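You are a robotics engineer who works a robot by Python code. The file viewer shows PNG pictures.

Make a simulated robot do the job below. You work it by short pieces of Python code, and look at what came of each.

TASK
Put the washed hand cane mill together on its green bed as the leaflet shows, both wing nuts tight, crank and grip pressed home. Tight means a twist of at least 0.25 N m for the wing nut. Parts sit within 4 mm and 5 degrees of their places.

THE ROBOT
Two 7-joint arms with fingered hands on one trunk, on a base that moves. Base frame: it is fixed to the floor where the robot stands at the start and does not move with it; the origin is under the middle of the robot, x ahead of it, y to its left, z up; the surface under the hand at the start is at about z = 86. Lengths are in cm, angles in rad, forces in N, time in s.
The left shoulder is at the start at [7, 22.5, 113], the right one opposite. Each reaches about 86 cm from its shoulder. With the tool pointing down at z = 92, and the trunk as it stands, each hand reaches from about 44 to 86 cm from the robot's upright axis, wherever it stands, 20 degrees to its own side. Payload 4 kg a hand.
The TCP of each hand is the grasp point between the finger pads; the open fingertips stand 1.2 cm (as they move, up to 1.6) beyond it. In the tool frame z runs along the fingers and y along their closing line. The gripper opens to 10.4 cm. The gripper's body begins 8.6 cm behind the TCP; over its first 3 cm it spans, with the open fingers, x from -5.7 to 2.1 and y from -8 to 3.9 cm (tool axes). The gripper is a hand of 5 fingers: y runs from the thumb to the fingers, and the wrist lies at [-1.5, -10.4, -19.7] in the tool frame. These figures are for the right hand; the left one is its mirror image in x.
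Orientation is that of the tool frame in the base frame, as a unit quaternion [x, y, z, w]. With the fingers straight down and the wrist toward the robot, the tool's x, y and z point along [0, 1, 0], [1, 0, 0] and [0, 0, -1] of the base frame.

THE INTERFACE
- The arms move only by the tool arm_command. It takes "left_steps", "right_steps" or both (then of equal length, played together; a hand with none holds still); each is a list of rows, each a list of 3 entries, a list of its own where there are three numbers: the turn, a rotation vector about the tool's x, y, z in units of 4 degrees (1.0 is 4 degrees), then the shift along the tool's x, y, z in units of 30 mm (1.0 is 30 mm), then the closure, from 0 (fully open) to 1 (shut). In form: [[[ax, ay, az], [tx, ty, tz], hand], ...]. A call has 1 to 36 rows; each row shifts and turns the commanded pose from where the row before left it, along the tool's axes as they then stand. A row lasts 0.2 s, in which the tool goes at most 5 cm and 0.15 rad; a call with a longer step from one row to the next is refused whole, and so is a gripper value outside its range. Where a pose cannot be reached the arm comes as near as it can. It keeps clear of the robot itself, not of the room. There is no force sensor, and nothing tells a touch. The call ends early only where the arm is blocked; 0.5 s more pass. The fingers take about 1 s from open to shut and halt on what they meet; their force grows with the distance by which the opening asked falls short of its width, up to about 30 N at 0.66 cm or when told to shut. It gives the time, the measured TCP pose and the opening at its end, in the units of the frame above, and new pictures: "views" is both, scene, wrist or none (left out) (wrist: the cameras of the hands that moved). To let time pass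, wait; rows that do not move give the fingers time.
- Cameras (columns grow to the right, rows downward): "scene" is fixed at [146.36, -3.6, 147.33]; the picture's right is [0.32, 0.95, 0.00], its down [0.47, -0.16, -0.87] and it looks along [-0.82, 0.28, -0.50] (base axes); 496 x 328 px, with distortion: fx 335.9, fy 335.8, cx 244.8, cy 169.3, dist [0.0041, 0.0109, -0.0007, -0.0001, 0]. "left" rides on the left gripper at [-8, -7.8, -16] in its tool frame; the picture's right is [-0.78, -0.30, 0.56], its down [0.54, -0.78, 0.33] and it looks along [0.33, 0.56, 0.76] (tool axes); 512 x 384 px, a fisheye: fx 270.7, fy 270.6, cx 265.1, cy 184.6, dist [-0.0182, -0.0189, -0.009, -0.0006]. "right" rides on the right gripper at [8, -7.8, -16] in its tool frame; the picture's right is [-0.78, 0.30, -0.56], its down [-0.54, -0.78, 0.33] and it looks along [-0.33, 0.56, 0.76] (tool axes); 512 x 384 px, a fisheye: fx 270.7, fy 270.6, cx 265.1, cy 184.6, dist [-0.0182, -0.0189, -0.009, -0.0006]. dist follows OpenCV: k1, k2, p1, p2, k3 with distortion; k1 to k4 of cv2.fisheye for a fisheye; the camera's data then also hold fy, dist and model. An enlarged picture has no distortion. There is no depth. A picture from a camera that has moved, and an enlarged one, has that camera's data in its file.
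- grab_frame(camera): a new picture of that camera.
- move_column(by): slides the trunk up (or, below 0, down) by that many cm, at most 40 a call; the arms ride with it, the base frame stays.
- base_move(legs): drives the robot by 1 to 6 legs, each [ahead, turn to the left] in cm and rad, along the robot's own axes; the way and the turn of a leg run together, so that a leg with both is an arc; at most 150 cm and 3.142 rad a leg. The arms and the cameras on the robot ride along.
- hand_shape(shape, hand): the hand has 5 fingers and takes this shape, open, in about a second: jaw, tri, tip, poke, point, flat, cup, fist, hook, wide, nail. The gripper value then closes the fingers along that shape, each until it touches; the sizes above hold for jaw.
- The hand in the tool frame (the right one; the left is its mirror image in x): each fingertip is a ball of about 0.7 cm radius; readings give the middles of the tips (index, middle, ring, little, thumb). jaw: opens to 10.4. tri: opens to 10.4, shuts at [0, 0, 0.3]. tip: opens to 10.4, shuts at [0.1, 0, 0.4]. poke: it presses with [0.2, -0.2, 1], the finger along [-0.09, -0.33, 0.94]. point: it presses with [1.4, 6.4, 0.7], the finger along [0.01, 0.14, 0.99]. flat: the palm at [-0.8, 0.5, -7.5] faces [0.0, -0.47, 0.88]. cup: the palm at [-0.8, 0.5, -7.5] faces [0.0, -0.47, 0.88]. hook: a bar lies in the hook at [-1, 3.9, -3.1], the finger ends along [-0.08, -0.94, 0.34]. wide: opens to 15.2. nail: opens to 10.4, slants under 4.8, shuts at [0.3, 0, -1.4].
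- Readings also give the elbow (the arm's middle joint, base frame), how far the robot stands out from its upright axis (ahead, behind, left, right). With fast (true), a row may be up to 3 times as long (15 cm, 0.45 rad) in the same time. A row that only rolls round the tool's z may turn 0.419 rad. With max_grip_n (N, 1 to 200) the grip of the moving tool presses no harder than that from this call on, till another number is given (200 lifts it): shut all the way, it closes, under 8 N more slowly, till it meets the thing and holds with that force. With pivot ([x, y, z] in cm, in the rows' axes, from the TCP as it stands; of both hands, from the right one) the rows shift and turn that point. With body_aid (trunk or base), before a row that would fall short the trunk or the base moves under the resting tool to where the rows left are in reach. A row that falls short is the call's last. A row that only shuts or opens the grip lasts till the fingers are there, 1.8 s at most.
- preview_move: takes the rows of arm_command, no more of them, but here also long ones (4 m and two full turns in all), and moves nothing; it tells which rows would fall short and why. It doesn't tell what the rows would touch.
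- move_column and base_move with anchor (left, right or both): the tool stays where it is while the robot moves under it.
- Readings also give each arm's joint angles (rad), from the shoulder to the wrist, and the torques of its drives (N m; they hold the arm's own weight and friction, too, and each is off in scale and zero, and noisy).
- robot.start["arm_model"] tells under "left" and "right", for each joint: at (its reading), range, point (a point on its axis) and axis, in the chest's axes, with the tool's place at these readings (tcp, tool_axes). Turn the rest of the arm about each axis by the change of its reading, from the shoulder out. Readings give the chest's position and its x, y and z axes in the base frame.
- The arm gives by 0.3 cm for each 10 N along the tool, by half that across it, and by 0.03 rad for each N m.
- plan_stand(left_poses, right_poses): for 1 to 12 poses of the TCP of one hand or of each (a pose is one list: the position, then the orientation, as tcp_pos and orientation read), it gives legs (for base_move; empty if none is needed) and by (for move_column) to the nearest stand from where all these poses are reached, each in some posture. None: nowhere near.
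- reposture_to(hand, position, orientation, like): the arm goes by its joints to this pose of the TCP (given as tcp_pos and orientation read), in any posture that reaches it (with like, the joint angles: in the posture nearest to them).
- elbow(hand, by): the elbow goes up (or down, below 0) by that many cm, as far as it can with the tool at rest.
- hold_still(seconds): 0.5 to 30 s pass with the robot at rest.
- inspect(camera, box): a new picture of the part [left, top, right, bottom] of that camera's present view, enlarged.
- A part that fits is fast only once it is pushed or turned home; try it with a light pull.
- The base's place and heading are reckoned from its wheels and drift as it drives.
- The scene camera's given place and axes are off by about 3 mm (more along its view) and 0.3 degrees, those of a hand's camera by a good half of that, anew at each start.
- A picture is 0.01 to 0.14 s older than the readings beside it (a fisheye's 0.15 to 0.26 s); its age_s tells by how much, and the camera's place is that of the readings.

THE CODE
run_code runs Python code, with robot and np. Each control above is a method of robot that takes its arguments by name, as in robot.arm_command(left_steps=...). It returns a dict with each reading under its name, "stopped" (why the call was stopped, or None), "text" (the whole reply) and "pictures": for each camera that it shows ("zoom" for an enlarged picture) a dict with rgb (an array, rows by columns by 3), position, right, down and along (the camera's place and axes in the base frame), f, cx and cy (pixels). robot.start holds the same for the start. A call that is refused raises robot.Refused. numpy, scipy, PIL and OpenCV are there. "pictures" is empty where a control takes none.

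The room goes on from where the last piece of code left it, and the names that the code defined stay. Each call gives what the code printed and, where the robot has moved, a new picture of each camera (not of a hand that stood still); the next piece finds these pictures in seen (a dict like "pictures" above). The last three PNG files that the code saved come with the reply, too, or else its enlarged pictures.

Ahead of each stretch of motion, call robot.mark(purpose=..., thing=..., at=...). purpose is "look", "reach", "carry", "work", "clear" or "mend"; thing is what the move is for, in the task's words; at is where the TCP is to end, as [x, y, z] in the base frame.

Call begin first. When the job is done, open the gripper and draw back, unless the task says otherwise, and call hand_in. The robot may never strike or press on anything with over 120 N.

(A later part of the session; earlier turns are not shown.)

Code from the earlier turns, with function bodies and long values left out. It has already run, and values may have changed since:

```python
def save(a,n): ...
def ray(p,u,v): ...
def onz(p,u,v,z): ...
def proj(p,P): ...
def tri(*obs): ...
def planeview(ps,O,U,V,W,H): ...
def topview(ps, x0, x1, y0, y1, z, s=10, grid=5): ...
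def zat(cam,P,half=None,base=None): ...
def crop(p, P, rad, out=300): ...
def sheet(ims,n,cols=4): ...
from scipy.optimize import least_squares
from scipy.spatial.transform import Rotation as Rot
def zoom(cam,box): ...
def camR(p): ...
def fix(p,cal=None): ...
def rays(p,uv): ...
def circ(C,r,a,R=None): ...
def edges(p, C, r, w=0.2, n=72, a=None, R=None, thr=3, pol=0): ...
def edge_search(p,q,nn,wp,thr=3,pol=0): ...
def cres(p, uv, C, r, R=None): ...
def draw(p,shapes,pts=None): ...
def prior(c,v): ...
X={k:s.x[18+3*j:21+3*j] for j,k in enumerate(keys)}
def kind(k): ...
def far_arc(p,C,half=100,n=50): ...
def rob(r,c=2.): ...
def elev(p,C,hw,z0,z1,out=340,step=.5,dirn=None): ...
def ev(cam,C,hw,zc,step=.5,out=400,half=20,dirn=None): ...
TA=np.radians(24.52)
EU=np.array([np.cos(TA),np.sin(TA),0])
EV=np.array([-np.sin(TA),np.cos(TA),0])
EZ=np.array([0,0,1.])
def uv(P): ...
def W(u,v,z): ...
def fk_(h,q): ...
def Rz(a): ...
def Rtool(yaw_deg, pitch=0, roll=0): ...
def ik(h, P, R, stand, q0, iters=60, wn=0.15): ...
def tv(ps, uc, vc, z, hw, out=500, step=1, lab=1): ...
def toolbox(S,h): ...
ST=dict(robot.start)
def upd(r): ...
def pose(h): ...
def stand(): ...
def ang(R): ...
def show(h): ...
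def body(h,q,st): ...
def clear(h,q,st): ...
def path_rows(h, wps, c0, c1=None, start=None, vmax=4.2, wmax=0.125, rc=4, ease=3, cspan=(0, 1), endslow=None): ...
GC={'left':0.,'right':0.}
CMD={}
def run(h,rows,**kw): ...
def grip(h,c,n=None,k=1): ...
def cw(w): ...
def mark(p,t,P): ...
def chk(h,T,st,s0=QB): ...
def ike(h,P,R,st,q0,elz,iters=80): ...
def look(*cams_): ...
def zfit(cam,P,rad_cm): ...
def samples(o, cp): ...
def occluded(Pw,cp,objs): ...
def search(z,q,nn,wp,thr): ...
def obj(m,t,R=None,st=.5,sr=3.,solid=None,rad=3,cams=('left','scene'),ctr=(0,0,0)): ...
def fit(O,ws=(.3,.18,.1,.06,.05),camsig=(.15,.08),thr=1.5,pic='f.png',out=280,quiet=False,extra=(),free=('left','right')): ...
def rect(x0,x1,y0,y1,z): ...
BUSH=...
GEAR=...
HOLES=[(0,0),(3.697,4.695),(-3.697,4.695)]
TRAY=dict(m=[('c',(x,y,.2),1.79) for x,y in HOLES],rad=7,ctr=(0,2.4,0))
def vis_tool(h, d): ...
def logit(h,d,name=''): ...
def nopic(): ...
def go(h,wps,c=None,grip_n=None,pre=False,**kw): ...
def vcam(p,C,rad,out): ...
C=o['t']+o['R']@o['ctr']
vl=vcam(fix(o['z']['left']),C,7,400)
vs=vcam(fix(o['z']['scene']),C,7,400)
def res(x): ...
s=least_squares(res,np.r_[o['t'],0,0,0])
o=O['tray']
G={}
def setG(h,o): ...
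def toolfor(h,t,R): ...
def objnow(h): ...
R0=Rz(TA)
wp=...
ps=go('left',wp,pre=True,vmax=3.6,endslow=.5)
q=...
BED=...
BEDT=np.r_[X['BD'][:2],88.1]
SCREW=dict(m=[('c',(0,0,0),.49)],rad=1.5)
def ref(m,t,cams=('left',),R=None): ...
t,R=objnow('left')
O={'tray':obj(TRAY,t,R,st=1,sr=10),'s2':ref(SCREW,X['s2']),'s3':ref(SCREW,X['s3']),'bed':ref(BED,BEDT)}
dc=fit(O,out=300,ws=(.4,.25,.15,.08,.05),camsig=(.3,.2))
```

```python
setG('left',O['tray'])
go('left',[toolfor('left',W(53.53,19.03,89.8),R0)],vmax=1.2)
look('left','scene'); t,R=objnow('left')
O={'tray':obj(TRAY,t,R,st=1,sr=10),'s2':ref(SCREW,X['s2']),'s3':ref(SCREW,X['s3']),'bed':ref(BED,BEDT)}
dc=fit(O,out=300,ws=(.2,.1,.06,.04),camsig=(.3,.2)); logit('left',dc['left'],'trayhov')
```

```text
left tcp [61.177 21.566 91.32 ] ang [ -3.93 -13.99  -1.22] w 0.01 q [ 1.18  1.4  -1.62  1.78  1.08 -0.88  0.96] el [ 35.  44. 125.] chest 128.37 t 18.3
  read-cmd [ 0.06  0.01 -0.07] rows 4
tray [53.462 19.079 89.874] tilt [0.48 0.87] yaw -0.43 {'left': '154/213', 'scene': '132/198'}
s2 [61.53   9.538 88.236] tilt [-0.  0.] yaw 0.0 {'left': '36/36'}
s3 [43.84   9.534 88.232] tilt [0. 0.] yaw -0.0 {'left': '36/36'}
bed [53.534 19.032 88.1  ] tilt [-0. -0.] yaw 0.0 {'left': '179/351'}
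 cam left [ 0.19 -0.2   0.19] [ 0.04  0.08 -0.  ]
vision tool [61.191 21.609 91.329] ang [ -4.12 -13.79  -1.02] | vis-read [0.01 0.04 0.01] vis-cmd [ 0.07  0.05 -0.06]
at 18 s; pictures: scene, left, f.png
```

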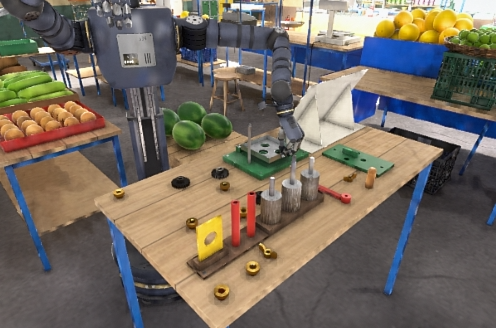

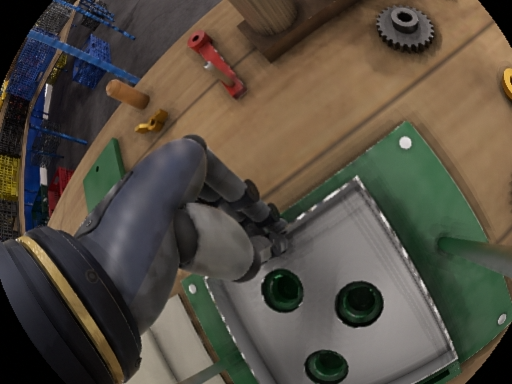

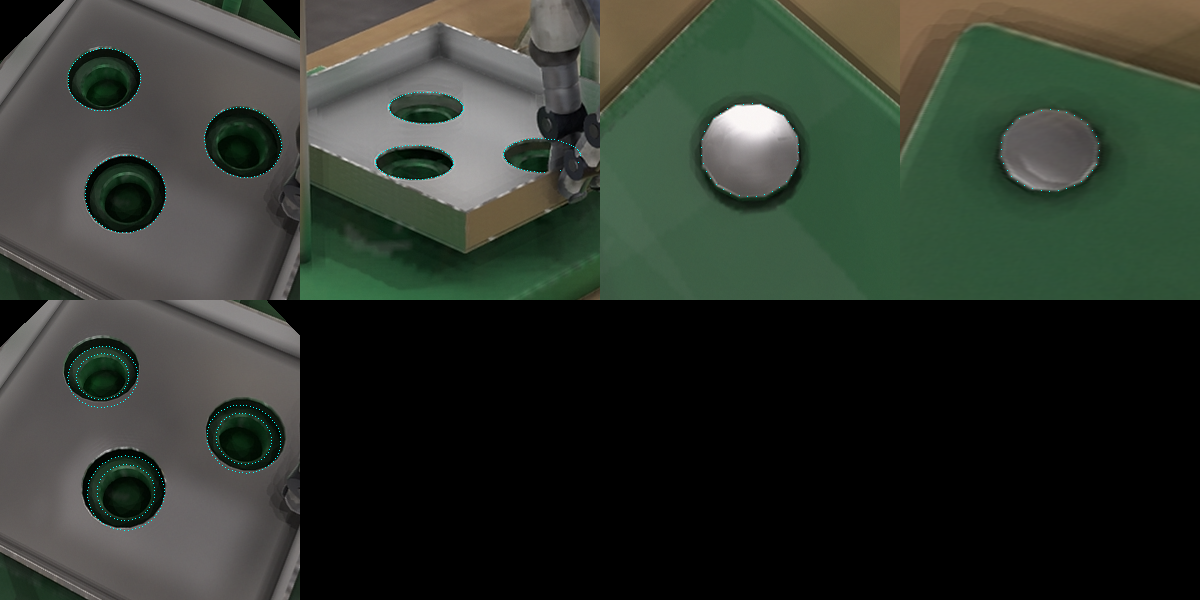

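```python
setG('left',O['tray'])
go('left',[toolfor('left',W(53.53,19.03,89.62),R0),toolfor('left',W(53.53,19.03,88.15),R0)],vmax=.6,rc=.1)
look('left','scene'); t,R=objnow('left')
O={'tray':obj(TRAY,t,R,st=1,sr=10),'s2':ref(SCREW,X['s2']),'bed':ref(BED,BEDT)}
dc=fit(O,out=300,ws=(.2,.1,.06,.04),camsig=(.3,.2))
```

```text
left tcp [61.207 21.607 89.74 ] ang [ -3.15 -13.04  -0.45] w 0.01 q [ 1.15  1.38 -1.63  1.77  1.01 -0.86  1.02] el [ 36.  43. 125.] chest 128.37 t 19.7
  read-cmd [ 0.05  0.07 -0.03] rows 5
tray [53.578 18.933 88.278] tilt [0.03 0.02] yaw -0.04 {'left': '102/122', 'scene': '87/120'}
s2 [61.531  9.536 88.237] tilt [-0.  0.] yaw -0.0 {'left': '36/36'}
bed [53.532 19.033 88.1  ] tilt [-0. -0.] yaw 0.0 {'left': '165/351'}
 cam left [ 0.03 -0.    0.03] [-0.05  0.13  0.1 ]
at 20 s; pictures: scene, left, f.png
```

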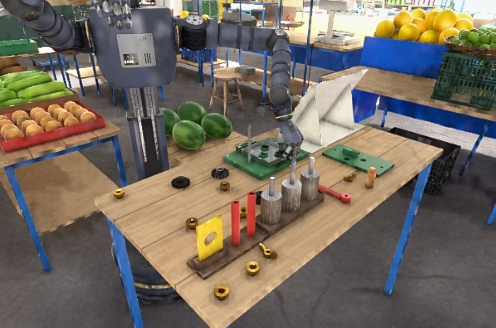

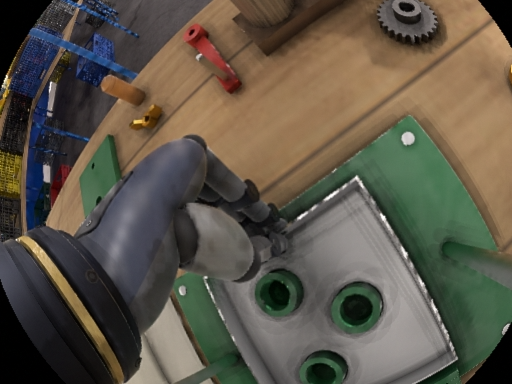

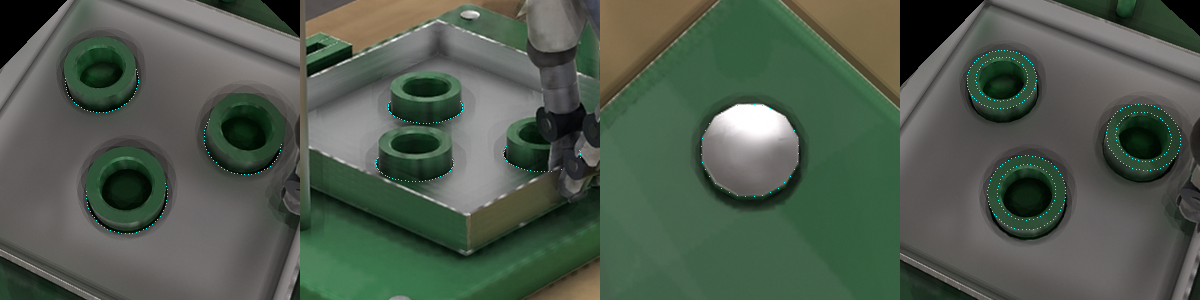

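```python
P,R=CMD['left']
go('left',[(P-[0,0,.15],R)])
mark('clear','juice tray',P+[0,0,16])
grip('left',cw(1.8))
mark('reach','bush',X['b1'])
Rg=Rtool(0)
go('left',[(P+[0,0,4],R),(W(60,20,107),Rg),(W(59.5,4,107),Rg),(W(58.9,-4.75,96),Rg)],c=cw(5),cspan=(.2,.8))
upd(robot.hand_shape(shape='tri',hand='left')); GC['left']=0; show('left'); print(ST['left_fingertips'])
look('left','scene')
O={'b1':ref(BUSH,X['b1']),'g1':ref(GEAR,X['g1']),'g2':ref(GEAR,X['g2']),'b2':ref(BUSH,X['b2']),'tray':obj(TRAY,BEDT,st=1,sr=3,cams=('scene',)),'bed':ref(BED,BEDT,('scene',))}
dc=fit(O,out=200,camsig=(.3,.2)); Pv,Rv=logit('left',dc['left'],'b1hov')
```

```text
left tcp [61.168 21.57  89.61 ] ang [ -3.24 -13.24  -0.3 ] w 0.01 q [ 1.15  1.38 -1.63  1.76  1.01 -0.86  1.02] el [ 36.  44. 125.] chest 128.37 t 20.3
  read-cmd [ 0.01  0.03 -0.01] rows 1
left tcp [61.195 21.58  89.59 ] ang [ -3.24 -13.24  -0.3 ] w 1.73 q [ 1.15  1.38 -1.63  1.76  1.01 -0.86  1.02] el [ 36.  44. 125.] chest 128.37 t 21.6
 tips [[-0.59, 1.62, 0.41], [1.11, 1.65, 0.35], [2.7, 1.68, -0.03], [4.28, 1.74, -1.24], [-0.04, -1.65, 0.32]]
left tcp [58.68  -4.872 95.96 ] ang [-0.02 -0.03 -0.16] w 4.95 q [ 1.24  0.77 -1.55  1.89  0.63 -1.46  1.64] el [ 46.  27. 120.] chest 128.33 t 25.1
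  read-cmd [-0.22 -0.12 -0.04] rows 15
left tcp [58.711 -4.876 95.96 ] ang [-0.02 -0.03 -0.16] w 10.2 q [ 1.24  0.77 -1.55  1.89  0.63 -1.46  1.64] el [ 46.  27. 120.] chest 128.33 t 26.0
[[-0.95, 5.82, 0.33], [0.79, 5.94, 0.35], [2.5, -0.75, -5.05], [3.75, -0.94, -5.86], [0.0, -5.87, 0.22]]
b1 [58.864 -4.501 88.214] tilt [-0. -0.] yaw 0.0 {'left': '138/146'}
g1 [50.174  0.547 88.511] tilt [0. 0.] yaw 0.0 {'left': '70/91'}
g2 [ 46.142 -13.29   88.517] tilt [ 0. -0.] yaw -0.0 {'left': '63/91'}
b2 [73.476 -9.752 88.217] tilt [0. 0.] yaw 0.0 {'left': '133/146'}
tray [53.263 19.183 87.949] tilt [-0.11 -0.22] yaw 0.06 {'scene': '58/82'}
bed [53.531 19.032 88.1  ] tilt [-0.  0.] yaw 0.0 {'scene': '211/351'}
 cam left [ 0.06  0.13 -0.08] [-0.14  0.11  0.01]
vision tool [58.676 -4.748 95.973] ang [-0.04 -0.03 -0.32] | vis-read [-0.04  0.13  0.01] vis-cmd [-0.22  0.   -0.03]
at 26 s; pictures: scene, left, f.png
```

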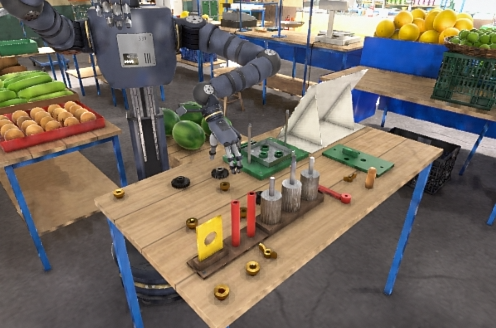

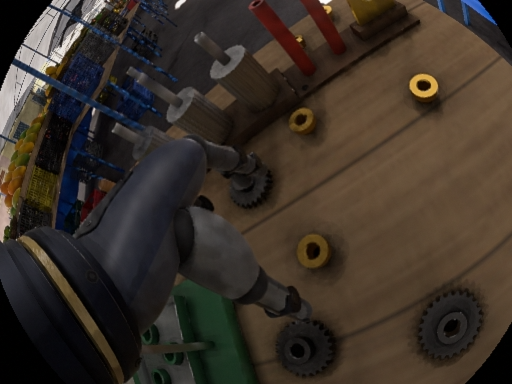

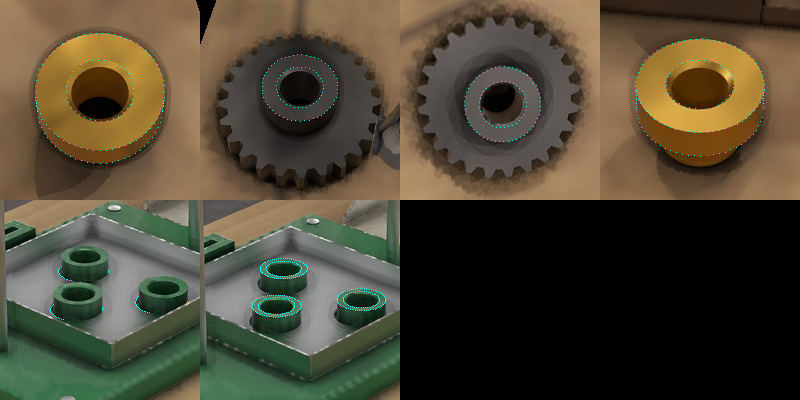

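```python
def corr(h,Pv): return Pv-CMD[h][0]
d=corr('left',Pv)
go('left',[(W(58.86,-4.45,88.2)-d,Rg)],c=cw(5.0),cspan=(0,.7),endslow=.6)
look('left'); O={'b1':ref(BUSH,X['b1']),'g2':ref(GEAR,X['g2']),'b3':ref(BUSH,X['b3'])}
dc=fit(O,pic=None,camsig=(.3,.2),quiet=True); Pv,Rv=logit('left',dc['left'],'b1grasp')
grip('left',1.,20)
look('left','scene'); O={'b':obj(BUSH,X['b1'],st=.3,sr=5),'g2':ref(GEAR,X['g2']),'b3':ref(BUSH,X['b3'])}
dc=fit(O,camsig=(.3,.2)); Pv,Rv=logit('left',dc['left'],'b1grasp'); print(Rv.T@(O['b']['t']-Pv))
```

```text
left tcp [59.052 -4.394 88.21 ] ang [-0.02 -0.03 -0.16] w 4.63 q [ 1.13  0.73 -1.62  1.77  0.5  -1.33  1.7 ] el [ 46.  27. 117.] chest 128.14 t 29.8
  read-cmd [-0.03  0.06 -0.02] rows 6
vision tool [59.064 -4.288 88.253] ang [-0.1  -0.03 -0.23] | vis-read [0.01 0.11 0.04] vis-cmd [-0.02  0.16  0.03]
left tcp [59.134 -4.431 88.27 ] ang [-0.02 -0.03 -0.16] w 2.54 q [ 1.13  0.74 -1.62  1.77  0.5  -1.33  1.7 ] el [ 46.  27. 117.] chest 128.14 t 31.3
 tips [[-0.88, 1.85, 0.4], [0.75, 1.85, 0.46], [2.56, -0.75, -5.71], [3.56, -0.84, -6.38], [0.01, -2.35, 0.32]]
b [58.942 -4.509 88.215] tilt [0.33 0.07] yaw 1.81 {'left': '118/146', 'scene': '81/146'}
g2 [ 46.141 -13.29   88.517] tilt [ 0. -0.] yaw 0.0 {'left': '68/91'}
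b3 [ 67.534 -23.692  88.214] tilt [-0.  0.] yaw 0.0 {'left': '143/146'}
 cam left [0.04 0.08 0.03] [-0.04  0.01  0.04]
vision tool [59.166 -4.399 88.247] ang [-0.09 -0.05 -0.21] | vis-read [ 0.03  0.03 -0.02] vis-cmd [0.08 0.05 0.02]
[-0.11  -0.224  0.032]
at 31 s; pictures: scene, left, f.png
```

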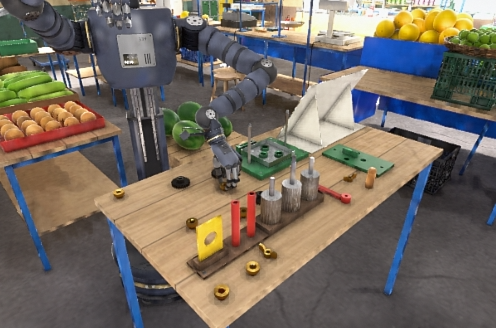

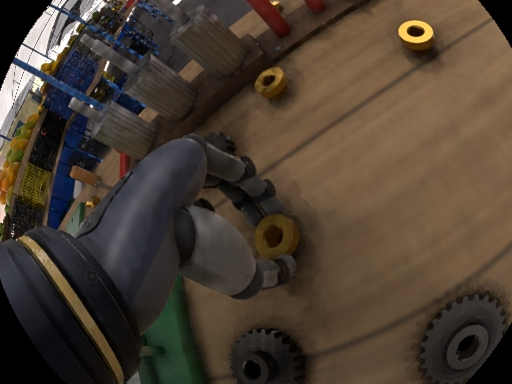

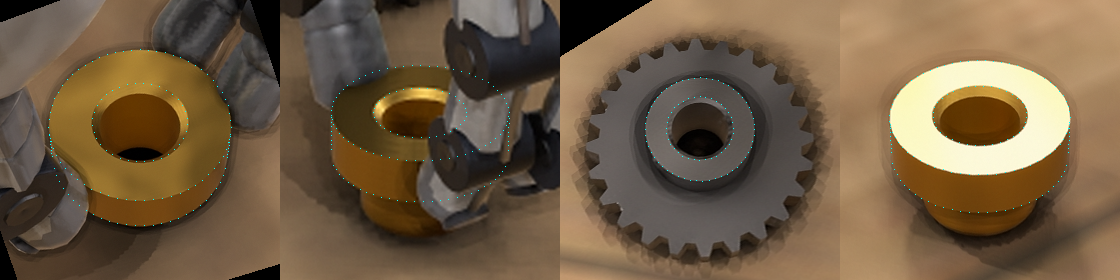

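```python
def setGv(h,o,Pv,Rv,round_=True):
    R=o['R']
    if round_: R=upright(R)
    G[h]=(Rv.T@(o['t']-Pv),Rv.T@R)
def upright(R,yaw=0):
    # same axis, yaw dropped
    z=R[:,2]; ax=np.cross(EZ,z); s=np.linalg.norm(ax); return Rot.from_rotvec(ax/max(s,1e-9)*np.arcsin(s)).as_matrix()@Rz(TA+np.radians(yaw))
def setGr(h,o):
    P,R=CMD[h]; G[h]=(R.T@(o['t']-P),R.T@upright(o['R']))
def RY(y): return Rz(TA+np.radians(y))
BOSS=dict(m=[('c',(0,0,0),1.696),('c',(0,0,0),1.29)],solid=[((0,0),1.696,-1.4,0)],rad=2.4)
BUSH['m']=[('c',(0,0,0),1.648),('c',(0,0,0),.87),('c',(0,0,-.9),1.648,'near'),('s',(0,0),1.648,-.8,-.1)]
setGv('left',O['b'],Pv,Rv)
tg=uv(X['BF'])
mark('carry','bush',W(tg[0],tg[1],90.4))
go('left',[toolfor('left',W(59,-3,97),R0),toolfor('left',W(59,5,107),R0),toolfor('left',W(tg[0],tg[1],107),R0),toolfor('left',W(tg[0],tg[1],92.1),R0)],endslow=.5)
def meas(h,model,refs,st=.5,sr=5,cams=None,out=240,ws=(.35,.2,.1,.06,.04),pic='f.png',**kw):
    cams=cams or (h,'scene'); look(*cams); t,R=objnow(h)
    O={'o':obj(model,t,R,st=st,sr=(sr,sr,kw.pop('syaw',.01)),cams=cams)}; O.update(refs)
    dc=fit(O,out=out,ws=ws,camsig=(.3,.2),quiet=True,pic=pic,**kw); o=O['o']; ax=o['R'][:,2]; x_=o['R'][:,0]
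    print('held',uv(o['t']),'tilt',np.degrees([ax@EU,ax@EV]).round(2),'yaw',np.degrees(np.arctan2(x_@EV,x_@EU)).round(1),{k:v.get('q') for k,v in O.items()})
    Pv,Rv=logit(h,dc[h]); return O,Pv,Rv
O,Pv,Rv=meas('left',BUSH,{'F':ref(BOSS,X['BF']),'D':ref(BOSS,X['BD']),'N':ref(BOSS,X['BN']),'s2':ref(SCREW,X['s2'])}); print(tg)
```

```text
left tcp [57.394 23.874 92.04 ] ang [-0.02  0.41 -0.01] w 2.26 q [ 1.06  1.58 -1.65  2.07  0.51 -0.84  1.46] el [ 31.  47. 127.] chest 128.1 t 35.3
  read-cmd [-0.06  0.04 -0.09] rows 18
held [57.512 23.894 92.129] tilt [0.12 0.48] yaw -0.0 {'o': {'left': '96/145', 'scene': '67/146'}, 'F': {'left': '23/70'}, 'D': {'left': '60/118'}, 'N': {'left': '60/118'}, 's2': {'left': '36/36'}}
vision tool [57.459 24.016 92.284] ang [-0.06  0.41 -0.19] | vis-read [0.07 0.14 0.24] vis-cmd [0.01 0.18 0.15]
[57.229 23.728 89.525]
at 35 s; pictures: scene, left, f.png
```

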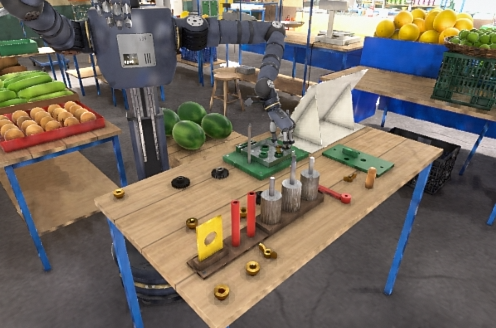

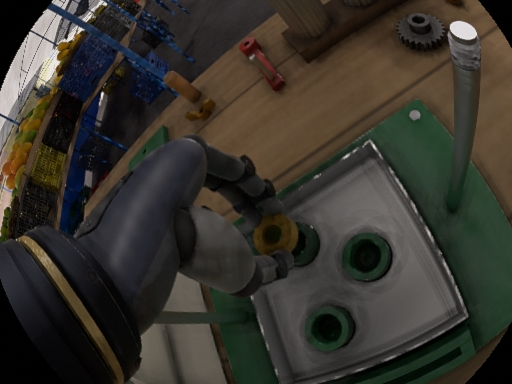

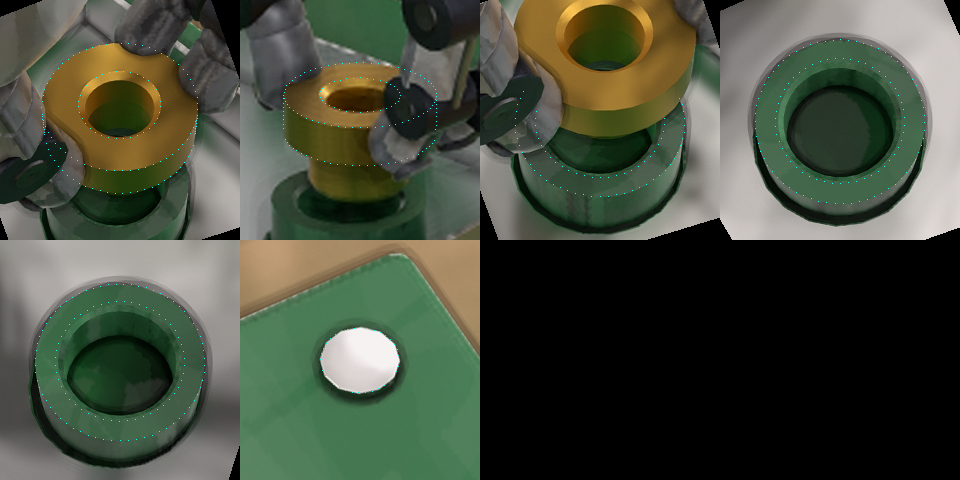

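```python
print(ST['left_fingertips'])
BOSS['m']=[('c',(0,0,0),1.696),('c',(0,0,0),1.16)]
setGr('left',O['o'])
go('left',[toolfor('left',W(tg[0],tg[1],91.8),R0),toolfor('left',W(tg[0],tg[1],90.45),R0)],vmax=.7,rc=.15)
print(ST['left_fingertips'])
O,Pv,Rv=meas('left',BUSH,{'D':ref(BOSS,X['BD']),'N':ref(BOSS,X['BN']),'s2':ref(SCREW,X['s2'])})
```

```text
[[-0.86, 1.76, 0.36], [0.9, 1.68, 0.39], [2.5, -0.42, -6.56], [3.65, -0.63, -6.94], [0.06, -2.06, 0.31]]
left tcp [57.194 23.701 90.47 ] ang [-0.03  0.51  0.06] w 2.26 q [ 1.03  1.55 -1.66  2.05  0.44 -0.83  1.52] el [ 31.  46. 127.] chest 128.1 t 36.6
  read-cmd [0.02 0.03 0.02] rows 5
[[-0.82, 1.75, 0.29], [0.86, 1.69, 0.28], [2.5, -0.42, -6.56], [3.65, -0.63, -6.94], [0.08, -2.11, 0.29]]
held [57.272 23.715 90.541] tilt [-0.48 -0.57] yaw -0.0 {'o': {'left': '105/145', 'scene': '74/146'}, 'D': {'left': '82/113'}, 'N': {'left': '76/113'}, 's2': {'left': '36/36'}}
vision tool [57.194 23.868 90.561] ang [-0.13  0.66  0.06] | vis-read [-0.    0.17  0.09] vis-cmd [0.02 0.2  0.11]
at 37 s; pictures: scene, left, f.png
```

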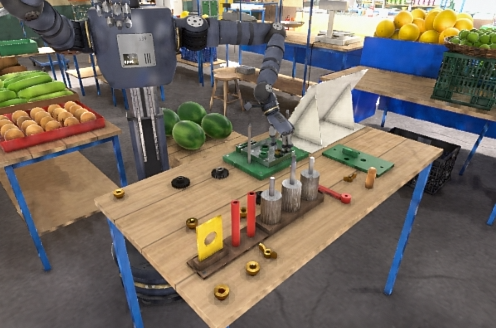

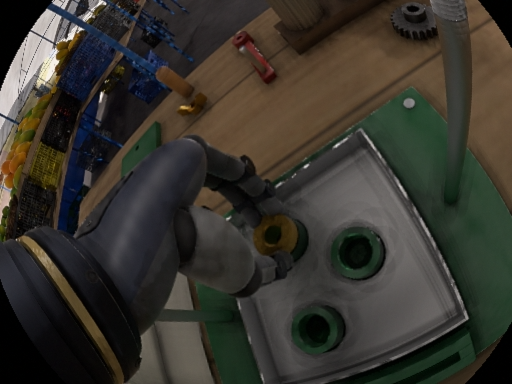

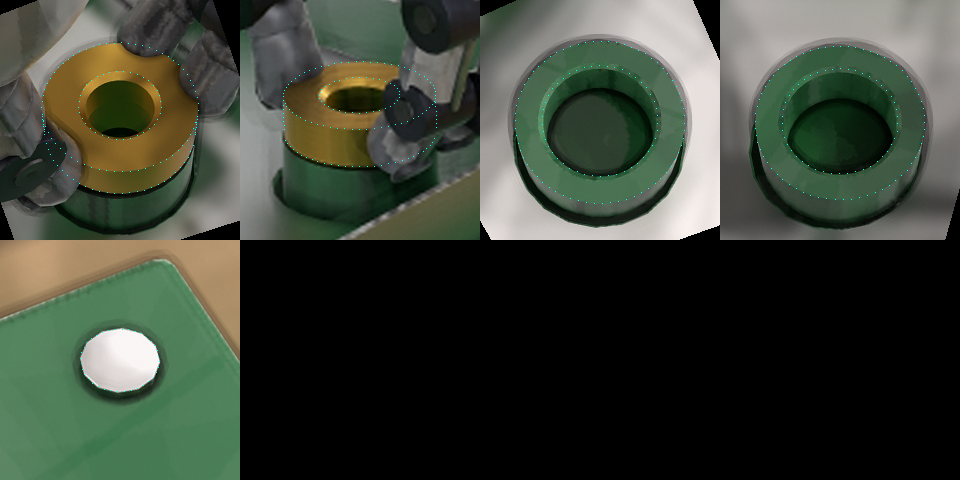

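```python
def down(h,dz,**kw): P,R=CMD[h]; return go(h,[(P-[0,0,dz],R)],**kw)
DV={'left':W(0,.12,.03),'right':W(0,0,0)}
def grasp_at(h,C,Rg,inh): return np.array(C)-Rg@np.array(inh)-DV[h]
def settle(h,refs,Pwant,tol=.25,ztol=.15):
    look(h); dc=fit(refs,pic=None,camsig=(.3,.2),quiet=True); print({k:v.get('q') for k,v in refs.items()}); Pv,Rv=logit(h,dc[h]); e=Pwant-Pv
    if np.linalg.norm(e[:2])>tol or abs(e[2])>ztol:
        P,R=CMD[h]; go(h,[(P+e,R)]); Pv=Pv+e
    return Pv,Rv
down('left',.28)
mark('clear','bush',CMD['left'][0]+[0,0,15])
grip('left',cw(4.6))
P,R=CMD['left']; Rg=Rtool(-15); inh=np.array([-.1,-.1,0.])
mark('reach','bush',X['b3'])
Pg=grasp_at('left',X['b3'],Rg,inh)
go('left',[(np.r_[P[:2],107],R),(W(61,2,107),Rtool(-8)),(Pg+[0,0,6],Rg),(Pg,Rg)],c=cw(5.2),cspan=(.2,.7),endslow=.6)
Pv,Rv=settle('left',{'b':ref(BUSH,X['b3']),'b6':ref(BUSH,X['b4'])} if 0 else {'b':ref(BUSH,X['b3'])},Pg+DV['left'])
O={'F':obj(BUSH,np.r_[X['BF'][:2],90.425],st=(.01,.01,.5),sr=.01,cams=('scene',))}; look('scene'); fit(O)
```

```text
left tcp [57.211 23.594 90.51 ] ang [-0.03  0.7   0.18] w 2.25 q [ 1.03  1.55 -1.66  2.05  0.44 -0.82  1.52] el [ 31.  47. 127.] chest 128.34 t 37.1
  read-cmd [ 0.04 -0.08  0.34] rows 1
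left tcp [56.936 23.544 90.32 ] ang [-0.18  0.42  0.41] w 4.6 q [ 1.03  1.54 -1.67  2.06  0.44 -0.83  1.53] el [ 31.  46. 126.] chest 128.24 t 38.6
 tips [[-0.91, 2.96, 0.39], [0.95, 2.93, 0.29], [2.44, -0.62, -5.73], [3.72, -0.81, -6.2], [-0.05, -3.1, 0.34]]
left tcp [ 67.538 -23.718  88.04 ] ang [-14.86  -0.11  -0.31] w 5.1 q [ 1.21  0.14 -1.57  0.86  0.71 -0.97  1.2 ] el [ 45.   7. 117.] chest 128.18 t 43.4
  read-cmd [-0.12  0.02 -0.14] rows 22
{'b': {'left': '136/145'}}
vision tool [ 67.512 -23.714  88.388] ang [-14.86  -0.02  -0.23] | vis-read [-0.03  0.    0.35] vis-cmd [-0.14  0.03  0.2 ]
left tcp [ 67.758 -23.62   88.05 ] ang [-14.86  -0.01  -0.26] w 5.1 q [ 1.21  0.14 -1.57  0.85  0.71 -0.96  1.19] el [ 45.   7. 117.] chest 128.18 t 44.1
  read-cmd [-0.04  0.03  0.04] rows 1
F [57.222 23.724 90.404] tilt [-0.  0.] yaw 0.0 {'scene': '123/146'}
at 44 s; pictures: scene, left, f.png
```

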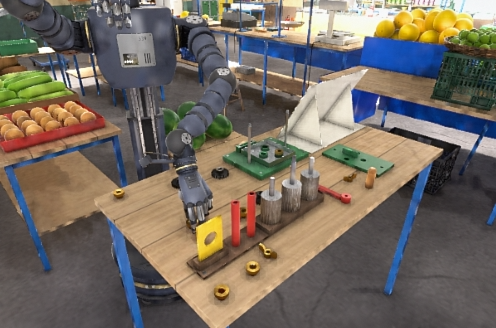

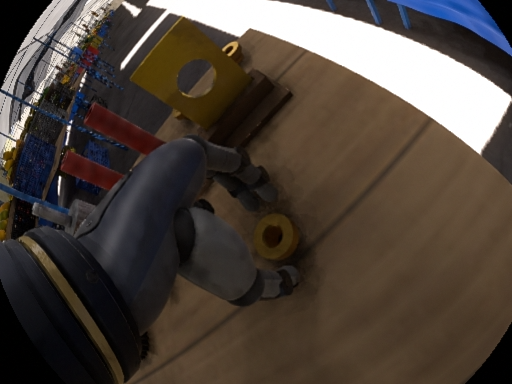

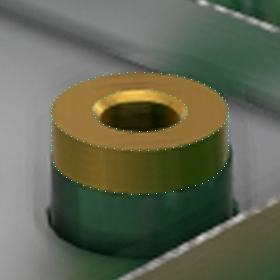

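```python
grip('left',1.,20)
G['left']=(np.array([-.1,.05,-.05]),Rg.T@RY(-15))
tg=uv(X['BD']); mark('carry','bush',W(tg[0],tg[1],90.4)); D=DV['left']
go('left',[toolfor('left',W(67,-22,96),RY(-15)),toolfor('left',W(58,3,107),RY(-5)),toolfor('left',W(tg[0],tg[1],107)-D,R0),toolfor('left',W(tg[0],tg[1],92.1)-D,R0)],endslow=.5)
SEAT=lambda k:np.r_[X[k][:2],90.41]
O,Pv,Rv=meas('left',BUSH,{'F':ref(BUSH,SEAT('BF')),'D':ref(BOSS,X['BD']),'N':ref(BOSS,X['BN']),'s2':ref(SCREW,X['s2'])}); print(tg,ST['left_fingertips'])
```

```text
left tcp [ 67.925 -23.543  87.98 ] ang [-14.86  -0.01  -0.26] w 2.41 q [ 1.21  0.14 -1.57  0.86  0.71 -0.96  1.19] el [ 45.   7. 117.] chest 128.18 t 45.8
 tips [[-0.84, 1.89, 0.5], [0.86, 1.58, 0.3], [2.47, -0.71, -6.02], [3.5, -0.78, -6.57], [0.02, -2.17, 0.29]]
left tcp [53.46  19.008 92.02 ] ang [-0.03 -0.13 -0.22] w 2.11 q [ 1.03  1.51 -1.64  2.22  0.41 -1.01  1.61] el [ 32.  46. 126.] chest 128.21 t 50.3
  read-cmd [-0.02 -0.    0.  ] rows 21
held [53.647 18.58  92.29 ] tilt [ 1.41 -3.96] yaw 0.0 {'o': {'left': '56/145', 'scene': '91/145'}, 'F': {'left': '42/146'}, 'D': {'left': '39/57'}, 'N': {'left': '69/113'}, 's2': {'left': '36/36'}}
vision tool [53.451 19.098 92.374] ang [-0.16  0.08 -0.  ] | vis-read [-0.01  0.09  0.35] vis-cmd [-0.03  0.09  0.35]
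[53.531 19.032 89.526] [[-0.73, 1.84, 0.36], [0.96, 1.45, 0.35], [2.55, -0.42, -6.64], [3.75, -0.42, -6.95], [0.11, -2.04, 0.2]]
at 50 s; pictures: scene, left, f.png
```

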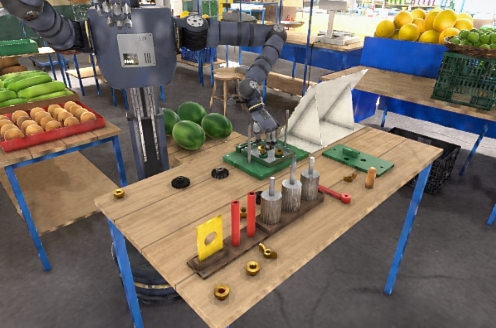

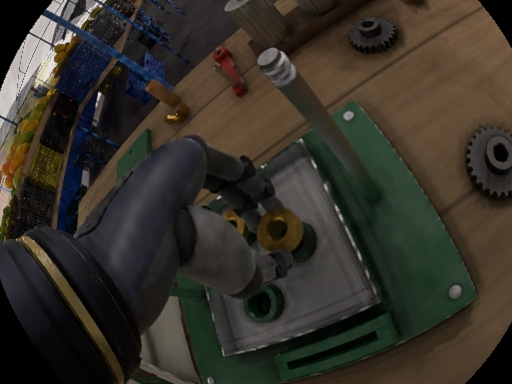

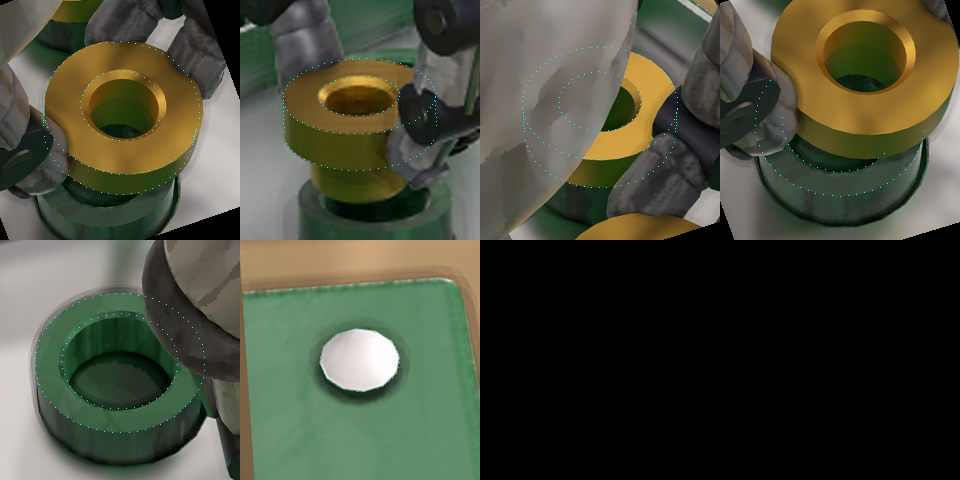

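```python
def meas(h,model,refs,st=.5,sr=5,cams=None,out=240,ws=(.5,.3,.3,.2,.2,.12,.08,.05,.04),pic='f.png',init=None,**kw):
    cams=cams or (h,'scene'); look(*cams); t,R=init or objnow(h)
    O={'o':obj(model,t,R,st=st,sr=(sr,sr,kw.pop('syaw',.01)),cams=cams)}; O.update(refs)
    dc=fit(O,out=out,ws=ws,camsig=(.25,.15),quiet=True,pic=pic,**kw); o=O['o']; ax=o['R'][:,2]; x_=o['R'][:,0]
    print('held',uv(o['t']),'tilt',np.degrees([ax@EU,ax@EV]).round(2),'yaw',np.degrees(np.arctan2(x_@EV,x_@EU)).round(1),{k:list(v.get('q',{}).values()) for k,v in O.items()})
    Pv,Rv=logit(h,dc[h]); print(' in hand',(Rv.T@(o['t']-Pv)).round(2)); return O,Pv,Rv
O,Pv,Rv=meas('left',BUSH,{'D':ref(BOSS,X['BD']),'N':ref(BOSS,X['BN']),'s2':ref(SCREW,X['s2']),'s3':ref(SCREW,X['s3'])},init=(O['o']['t']+W(0,-.05,-.1),R0),out=300)
```

```text
held [53.67  18.51  92.378] tilt [ 1.14 -4.04] yaw 0.0 {'o': ['118/145', '88/145'], 'D': ['37/58'], 'N': ['68/113'], 's2': ['36/36'], 's3': ['36/36']}
vision tool [53.465 19.099 92.372] ang [-0.14 -0.13 -0.13] | vis-read [0.   0.09 0.35] vis-cmd [-0.02  0.09  0.35]
 in hand [-0.59  0.21 -0.  ]
at 50 s; pictures: f.png
```

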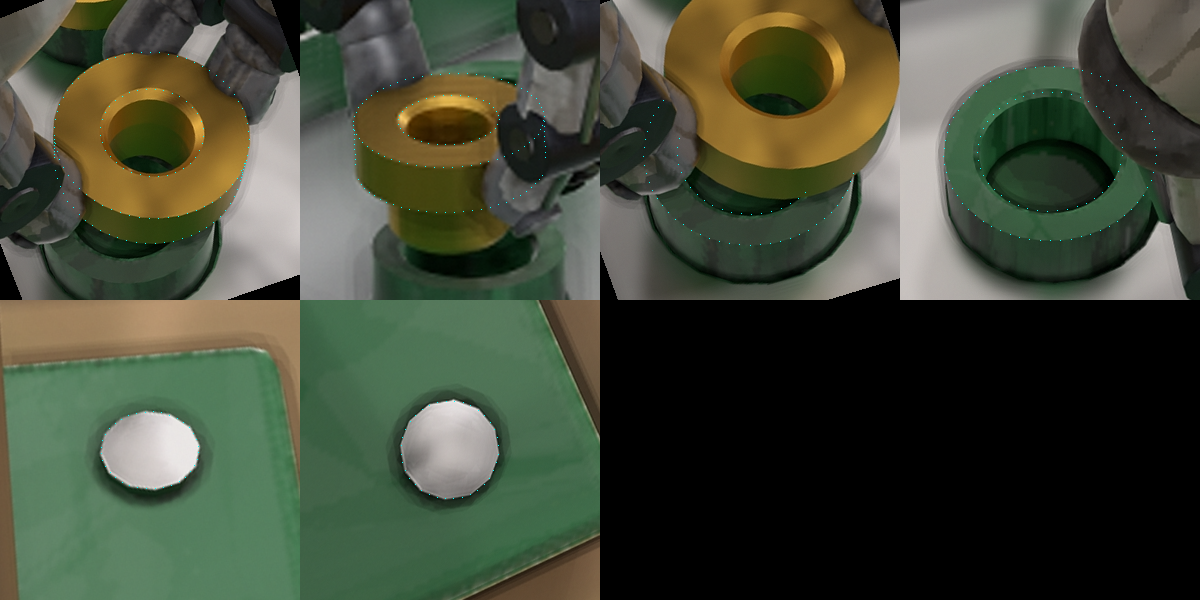

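```python
setGr('left',O['o'])
go('left',[toolfor('left',W(tg[0],tg[1],91.85),R0),toolfor('left',W(tg[0],tg[1],90.4),R0)],vmax=.8,rc=.12,wmax=.06)
O,Pv,Rv=meas('left',BUSH,{'N':ref(BOSS,X['BN']),'s2':ref(SCREW,X['s2']),'s3':ref(SCREW,X['s3'])})
```

```text
left tcp [53.459 19.514 90.41 ] ang [-0.19  1.51 -4.06] w 2.22 q [ 0.97  1.53 -1.67  2.18  0.28 -0.88  1.72] el [ 32.  46. 126.] chest 128.4 t 51.9
  read-cmd [0.11 0.01 0.41] rows 6
held [53.571 18.922 90.604] tilt [-0.95 -4.  ] yaw -0.0 {'o': ['122/145', '94/146'], 'N': ['63/113'], 's2': ['14/36'], 's3': ['36/36']}
vision tool [53.472 19.57  90.418] ang [-0.23  1.52 -3.97] | vis-read [0.01 0.06 0.01] vis-cmd [0.12 0.06 0.41]
 in hand [-0.66  0.11 -0.14]
at 52 s; pictures: scene, left, f.png
```

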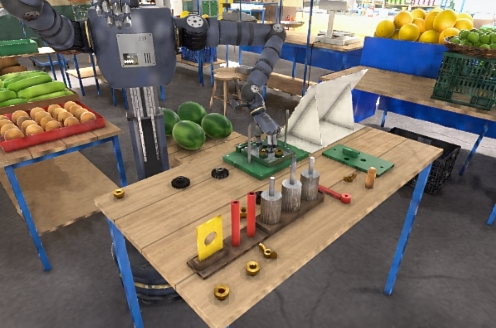

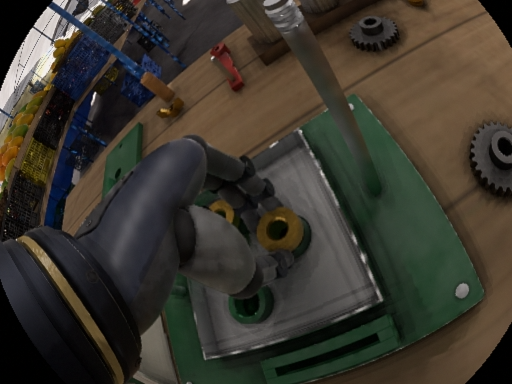

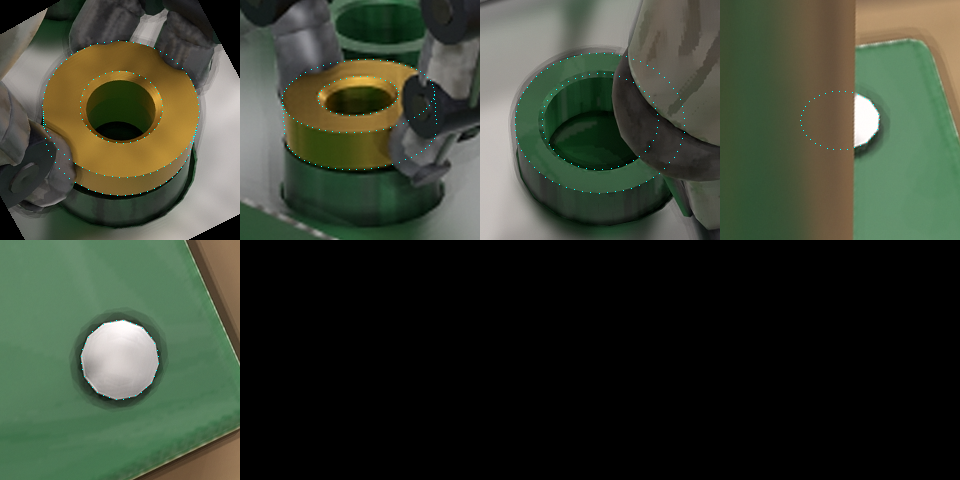

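```python
mark('clear','bush',CMD['left'][0]+[0,0,15])
grip('left',cw(4.8))
look('left','scene')
O={'o':obj(BUSH,SEAT('BD'),st=.3,sr=(4,4,.01)),'N':ref(BOSS,X['BN']),'s3':ref(SCREW,X['s3'])}
dc=fit(O,camsig=(.25,.15),ws=(.3,.2,.2,.1,.06,.04)); logit('left',dc['left'])
```

```text
left tcp [53.397 19.52  89.92 ] ang [-0.05  1.07 -4.21] w 4.93 q [ 0.97  1.52 -1.68  2.18  0.28 -0.88  1.73] el [ 32.  47. 126.] chest 128.39 t 53.4
 tips [[-0.77, 3.23, 0.44], [0.89, 3.01, 0.31], [2.51, -0.72, -5.85], [3.55, -0.95, -6.27], [0.03, -3.25, 0.32]]
o [53.495 18.973 90.412] tilt [ 0.04 -0.07] yaw 0.0 {'left': '143/145', 'scene': '115/145'}
N [49.835 23.722 89.528] tilt [ 0. -0.] yaw 0.0 {'left': '47/113'}
s3 [43.84   9.536 88.231] tilt [-0.  0.] yaw -0.0 {'left': '36/36'}
 cam left [ 0.08 -0.05  0.05] [-0.03  0.03  0.13]
vision tool [53.485 19.598 89.842] ang [-0.11  1.14 -4.17] | vis-read [ 0.09  0.08 -0.08] vis-cmd [ 0.13  0.09 -0.16]
at 53 s; pictures: scene, left, f.png
```

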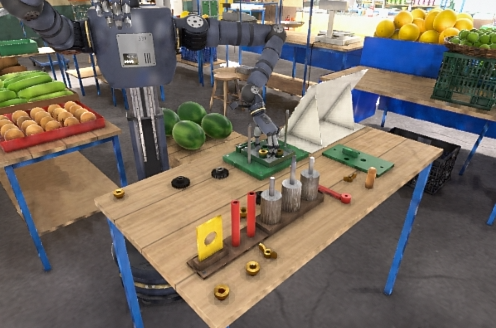

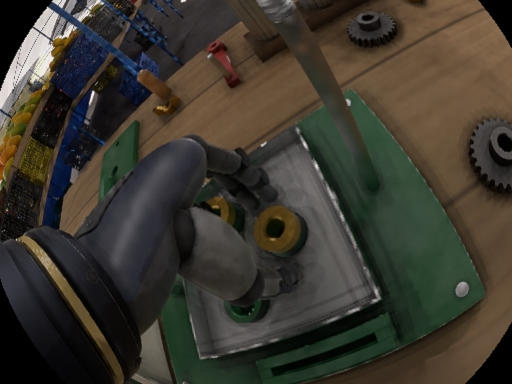

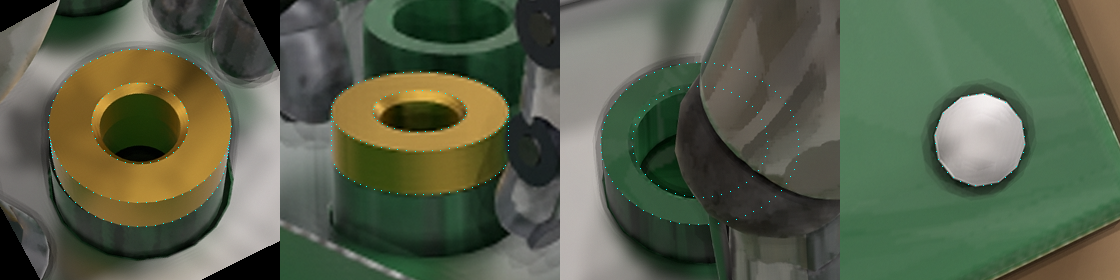

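```python
def go(h,wps,c=None,grip_n=None,pre=False,rest=2,**kw):
    rows,poses=path_rows(h,wps,GC[h],c,start=CMD.get(h),**kw)
    rows+=[[[0,0,0],[0,0,0],rows[-1][2]]]*rest
    if pre: print(len(rows),robot.preview_move(**{h+'_steps':rows[:36]})['text'].split('\nleft fingertips')[0].split('\nright fingertips')[0][:400]); return poses
    r=run(h,rows,**({'max_grip_n':grip_n} if grip_n else {})); CMD[h]=poses[-1]
    P,R=pose(h); print(h[0],'tcp',uv(P).round(2),'ang',ang(R).round(1),'w',ST[h+'_grip_width'],'el',uv(np.array(ST[h+'_elbow'])).round(0),'read-cmd',uv(P-CMD[h][0]).round(2),'rows',len(rows)); return r
def grip(h,c,n=None,k=1):
    r=run(h,[[[0,0,0],[0,0,0],float(c)]]*k,**({'max_grip_n':n} if n else {})); t=np.array(ST[h+'_fingertips'])
    print(h[0],'grip w',ST[h+'_grip_width'],'tips',t[[0,1,4]].tolist(),'read-cmd',uv(pose(h)[0]-CMD[h][0]).round(2)); return r
DV['left']=W(0,.1,-.03)
P,R=CMD['left']; Rg=Rtool(-40); inh=np.array([-.1,-.15,0.])
mark('reach','bush',X['b4'])
Pg=grasp_at('left',X['b4'],Rg,inh)
wp=[(np.r_[P[:2],107],Rtool(0)),(W(52,2,107),Rtool(-10)),(Pg+[0,0,6],Rg),(Pg,Rg)]
go('left',wp,pre=True)
go('left',wp,c=cw(5.2),cspan=(.2,.7),endslow=.6)
Pv,Rv=settle('left',{'b':ref(BUSH,X['b4'])},Pg+DV['left'],tol=.2)
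print(Rv.T@(X['b4']-Pv)); nopic()
```

```text
24 every row is in reach
l tcp [ 39.81 -32.    88.16] ang [-39.9  -0.1   0.2] w 5.18 el [ 43.   4. 114.] read-cmd [ 0.01  0.1  -0.09] rows 25
{'b': {'left': '132/145'}}
vision tool [ 39.801 -32.015  88.143] ang [-39.89   0.02   0.22] | vis-read [-0.01 -0.02 -0.02] vis-cmd [-0.    0.08 -0.11]
[-0.086 -0.159 -0.076]
at 59 s; pictures: scene, left, n.png
```

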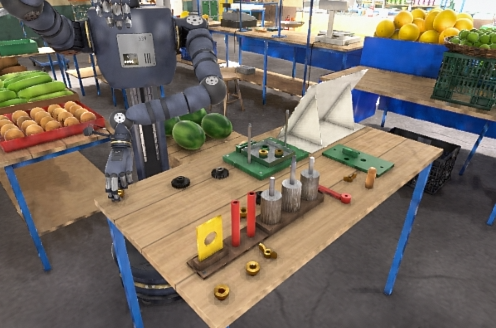

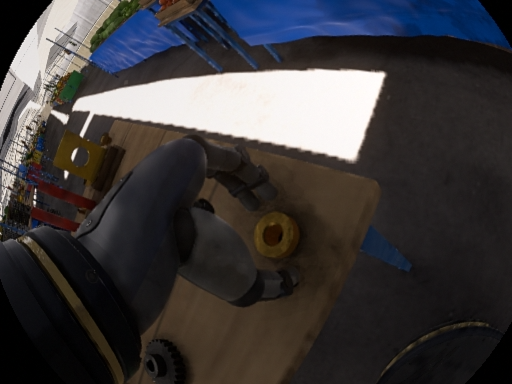

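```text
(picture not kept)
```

```python
grip('left',1.,12)
G['left']=(np.array([-.1,-.05,-.07]),Rg.T@RY(-40))
tg=uv(X['BN']); mark('carry','bush',W(tg[0],tg[1],90.4)); D=DV['left']
go('left',[toolfor('left',W(41,-29,96),RY(-40)),toolfor('left',W(51,3,107),RY(-10)),toolfor('left',W(tg[0]+1,tg[1],107)-D,R0),toolfor('left',W(tg[0],tg[1],96)-D,R0),toolfor('left',W(tg[0],tg[1],92.1)-D,R0)],endslow=.5)
O,Pv,Rv=meas('left',BUSH,{'D':ref(BUSH,W(53.495,18.973,90.412)),'N':ref(BOSS,X['BN']),'s2':ref(SCREW,X['s2']),'s3':ref(SCREW,X['s3'])}); print(tg,ST['left_fingertips'],ST['left_joint angles'])
```

```text
l grip w 2.83 tips [[-0.89, 2.12, 0.43], [0.85, 1.88, 0.24], [0.06, -2.04, 0.37]] read-cmd [ 0.03  0.11 -0.06]
l tcp [49.85 23.84 92.04] ang [-0.  -0.   0.3] w 2.63 el [ 27.  49. 128.] read-cmd [-0.03  0.12 -0.02] rows 25
held [50.022 23.514 92.04 ] tilt [ 1.08 -0.47] yaw 0.0 {'o': ['108/145', '71/145'], 'D': ['144/145'], 'N': ['36/59'], 's2': ['21/36'], 's3': ['36/36']}
vision tool [49.991 23.928 92.021] ang [-0.27  0.03  0.28] | vis-read [ 0.14  0.09 -0.02] vis-cmd [ 0.11  0.21 -0.04]
 in hand [-0.41  0.03 -0.02]
[49.835 23.722 89.528] [[-0.87, 1.99, 0.39], [0.94, 1.81, 0.35], [2.46, -0.5, -6.55], [3.68, -0.55, -7.15], [0.06, -2.04, 0.37]] [1.075, 1.698, -1.78, 2.307, 0.319, -0.906, 1.621]
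at 66 s; pictures: scene, left, f.png
```

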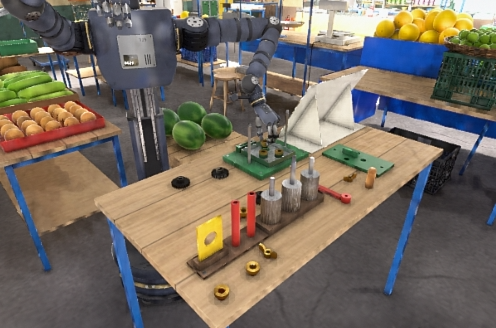

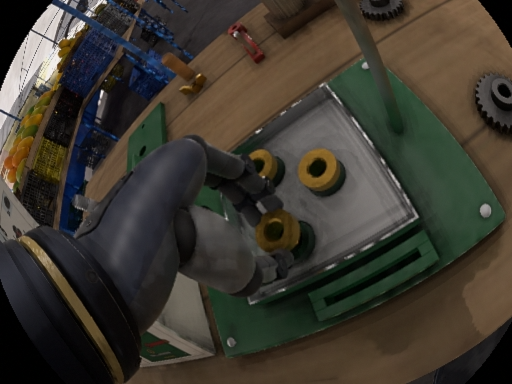

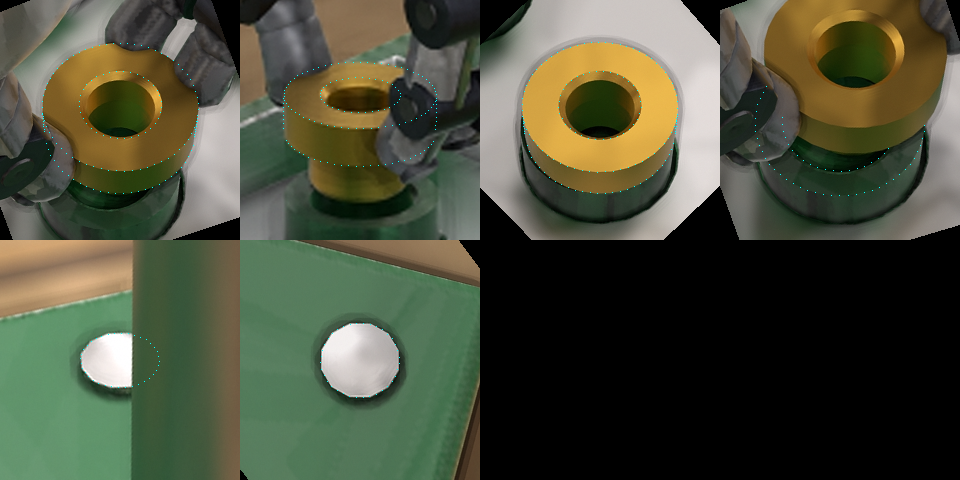

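```python
setGr('left',O['o'])
go('left',[toolfor('left',W(tg[0],tg[1],91.8),R0),toolfor('left',W(tg[0],tg[1],90.48),R0)],vmax=.8,rc=.12,wmax=.06,rest=1)
mark('clear','bush',CMD['left'][0]+[0,0,15])
grip('left',cw(4.1))
look('left','scene')
O={'N':obj(BUSH,SEAT('BN'),st=.3,sr=(4,4,.01)),'D':ref(BUSH,W(53.495,18.973,90.412)),'s3':ref(SCREW,X['s3']),'s4':ref(SCREW,X['s4'])}
dc=fit(O,camsig=(.25,.15),ws=(.3,.2,.2,.1,.06,.04),out=200); logit('left',dc['left'])
def ROLL(top=5.25):
    m=[('c',(0,0,0),2.74),('s',(0,0),2.76,-7.3,-.3),('c',(0,0,-7.5),2.74,'near'),('s',(0,0),.7,.15,5.0 if top<6 else 6.6),('s',(0,0),.7,-9.2,-7.6)]
    m+=[('c',(0,0,top),.55)] if top<6 else [('c',(0,0,top),.37),('s',(0,0),.5,7.1,8.6)]
    return dict(m=m,solid=[((0,0),2.72,-7.5,0),((0,0),.7,-9.5,min(top,6.8))],rad=8.5,ctr=(0,0,-2))
RACK=dict(t=W(81.5,1.5,88.8),R=R0,solid=[('box',(-3.3,-12.8,-2.7),(3.3,12.8,0))])
O={k:obj(ROLL(8.85 if k=='r2' else 5.25),X[k],st=.1,sr=.01,cams=('scene',)) for k in('r1','r2','r3')}
fit(O,pic='g.png',out=400,extra=[RACK],ws=(.2,.1,.06))
```

```text
l tcp [49.75 24.   90.3 ] ang [-0.2  1.  -0.2] w 2.7 el [ 28.  48. 128.] read-cmd [ 0.05  0.07 -0.2 ] rows 6
l grip w 3.96 tips [[-0.86, 2.67, 0.36], [0.83, 2.79, 0.37], [0.08, -2.79, 0.27]] read-cmd [ 0.08  0.05 -0.18]
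N [49.883 23.696 90.4  ] tilt [0.04 0.05] yaw -0.0 {'left': '137/145', 'scene': '104/145'}
D [53.497 18.972 90.413] tilt [0. 0.] yaw -0.0 {'left': '144/146'}
s3 [43.839  9.536 88.231] tilt [-0.  0.] yaw -0.0 {'left': '36/36'}
s4 [43.838 33.525 88.239] tilt [-0. -0.] yaw 0.0 {'left': '36/36'}
 cam left [ 0.18 -0.03  0.01] [-0.1  -0.05  0.01]
vision tool [49.906 24.018 90.404] ang [-0.28  1.1  -0.23] | vis-read [0.12 0.04 0.08] vis-cmd [ 0.21  0.09 -0.09]
r1 [81.687  9.741 96.552] tilt [-0. -0.] yaw 0.0 {'scene': '177/290'}
r2 [81.617  1.37  96.461] tilt [-0.01 -0.  ] yaw -0.0 {'scene': '168/334'}
r3 [81.698 -7.182 96.555] tilt [-0. -0.] yaw -0.0 {'scene': '170/318'}
at 68 s; pictures: scene, left, f.png, g.png
```

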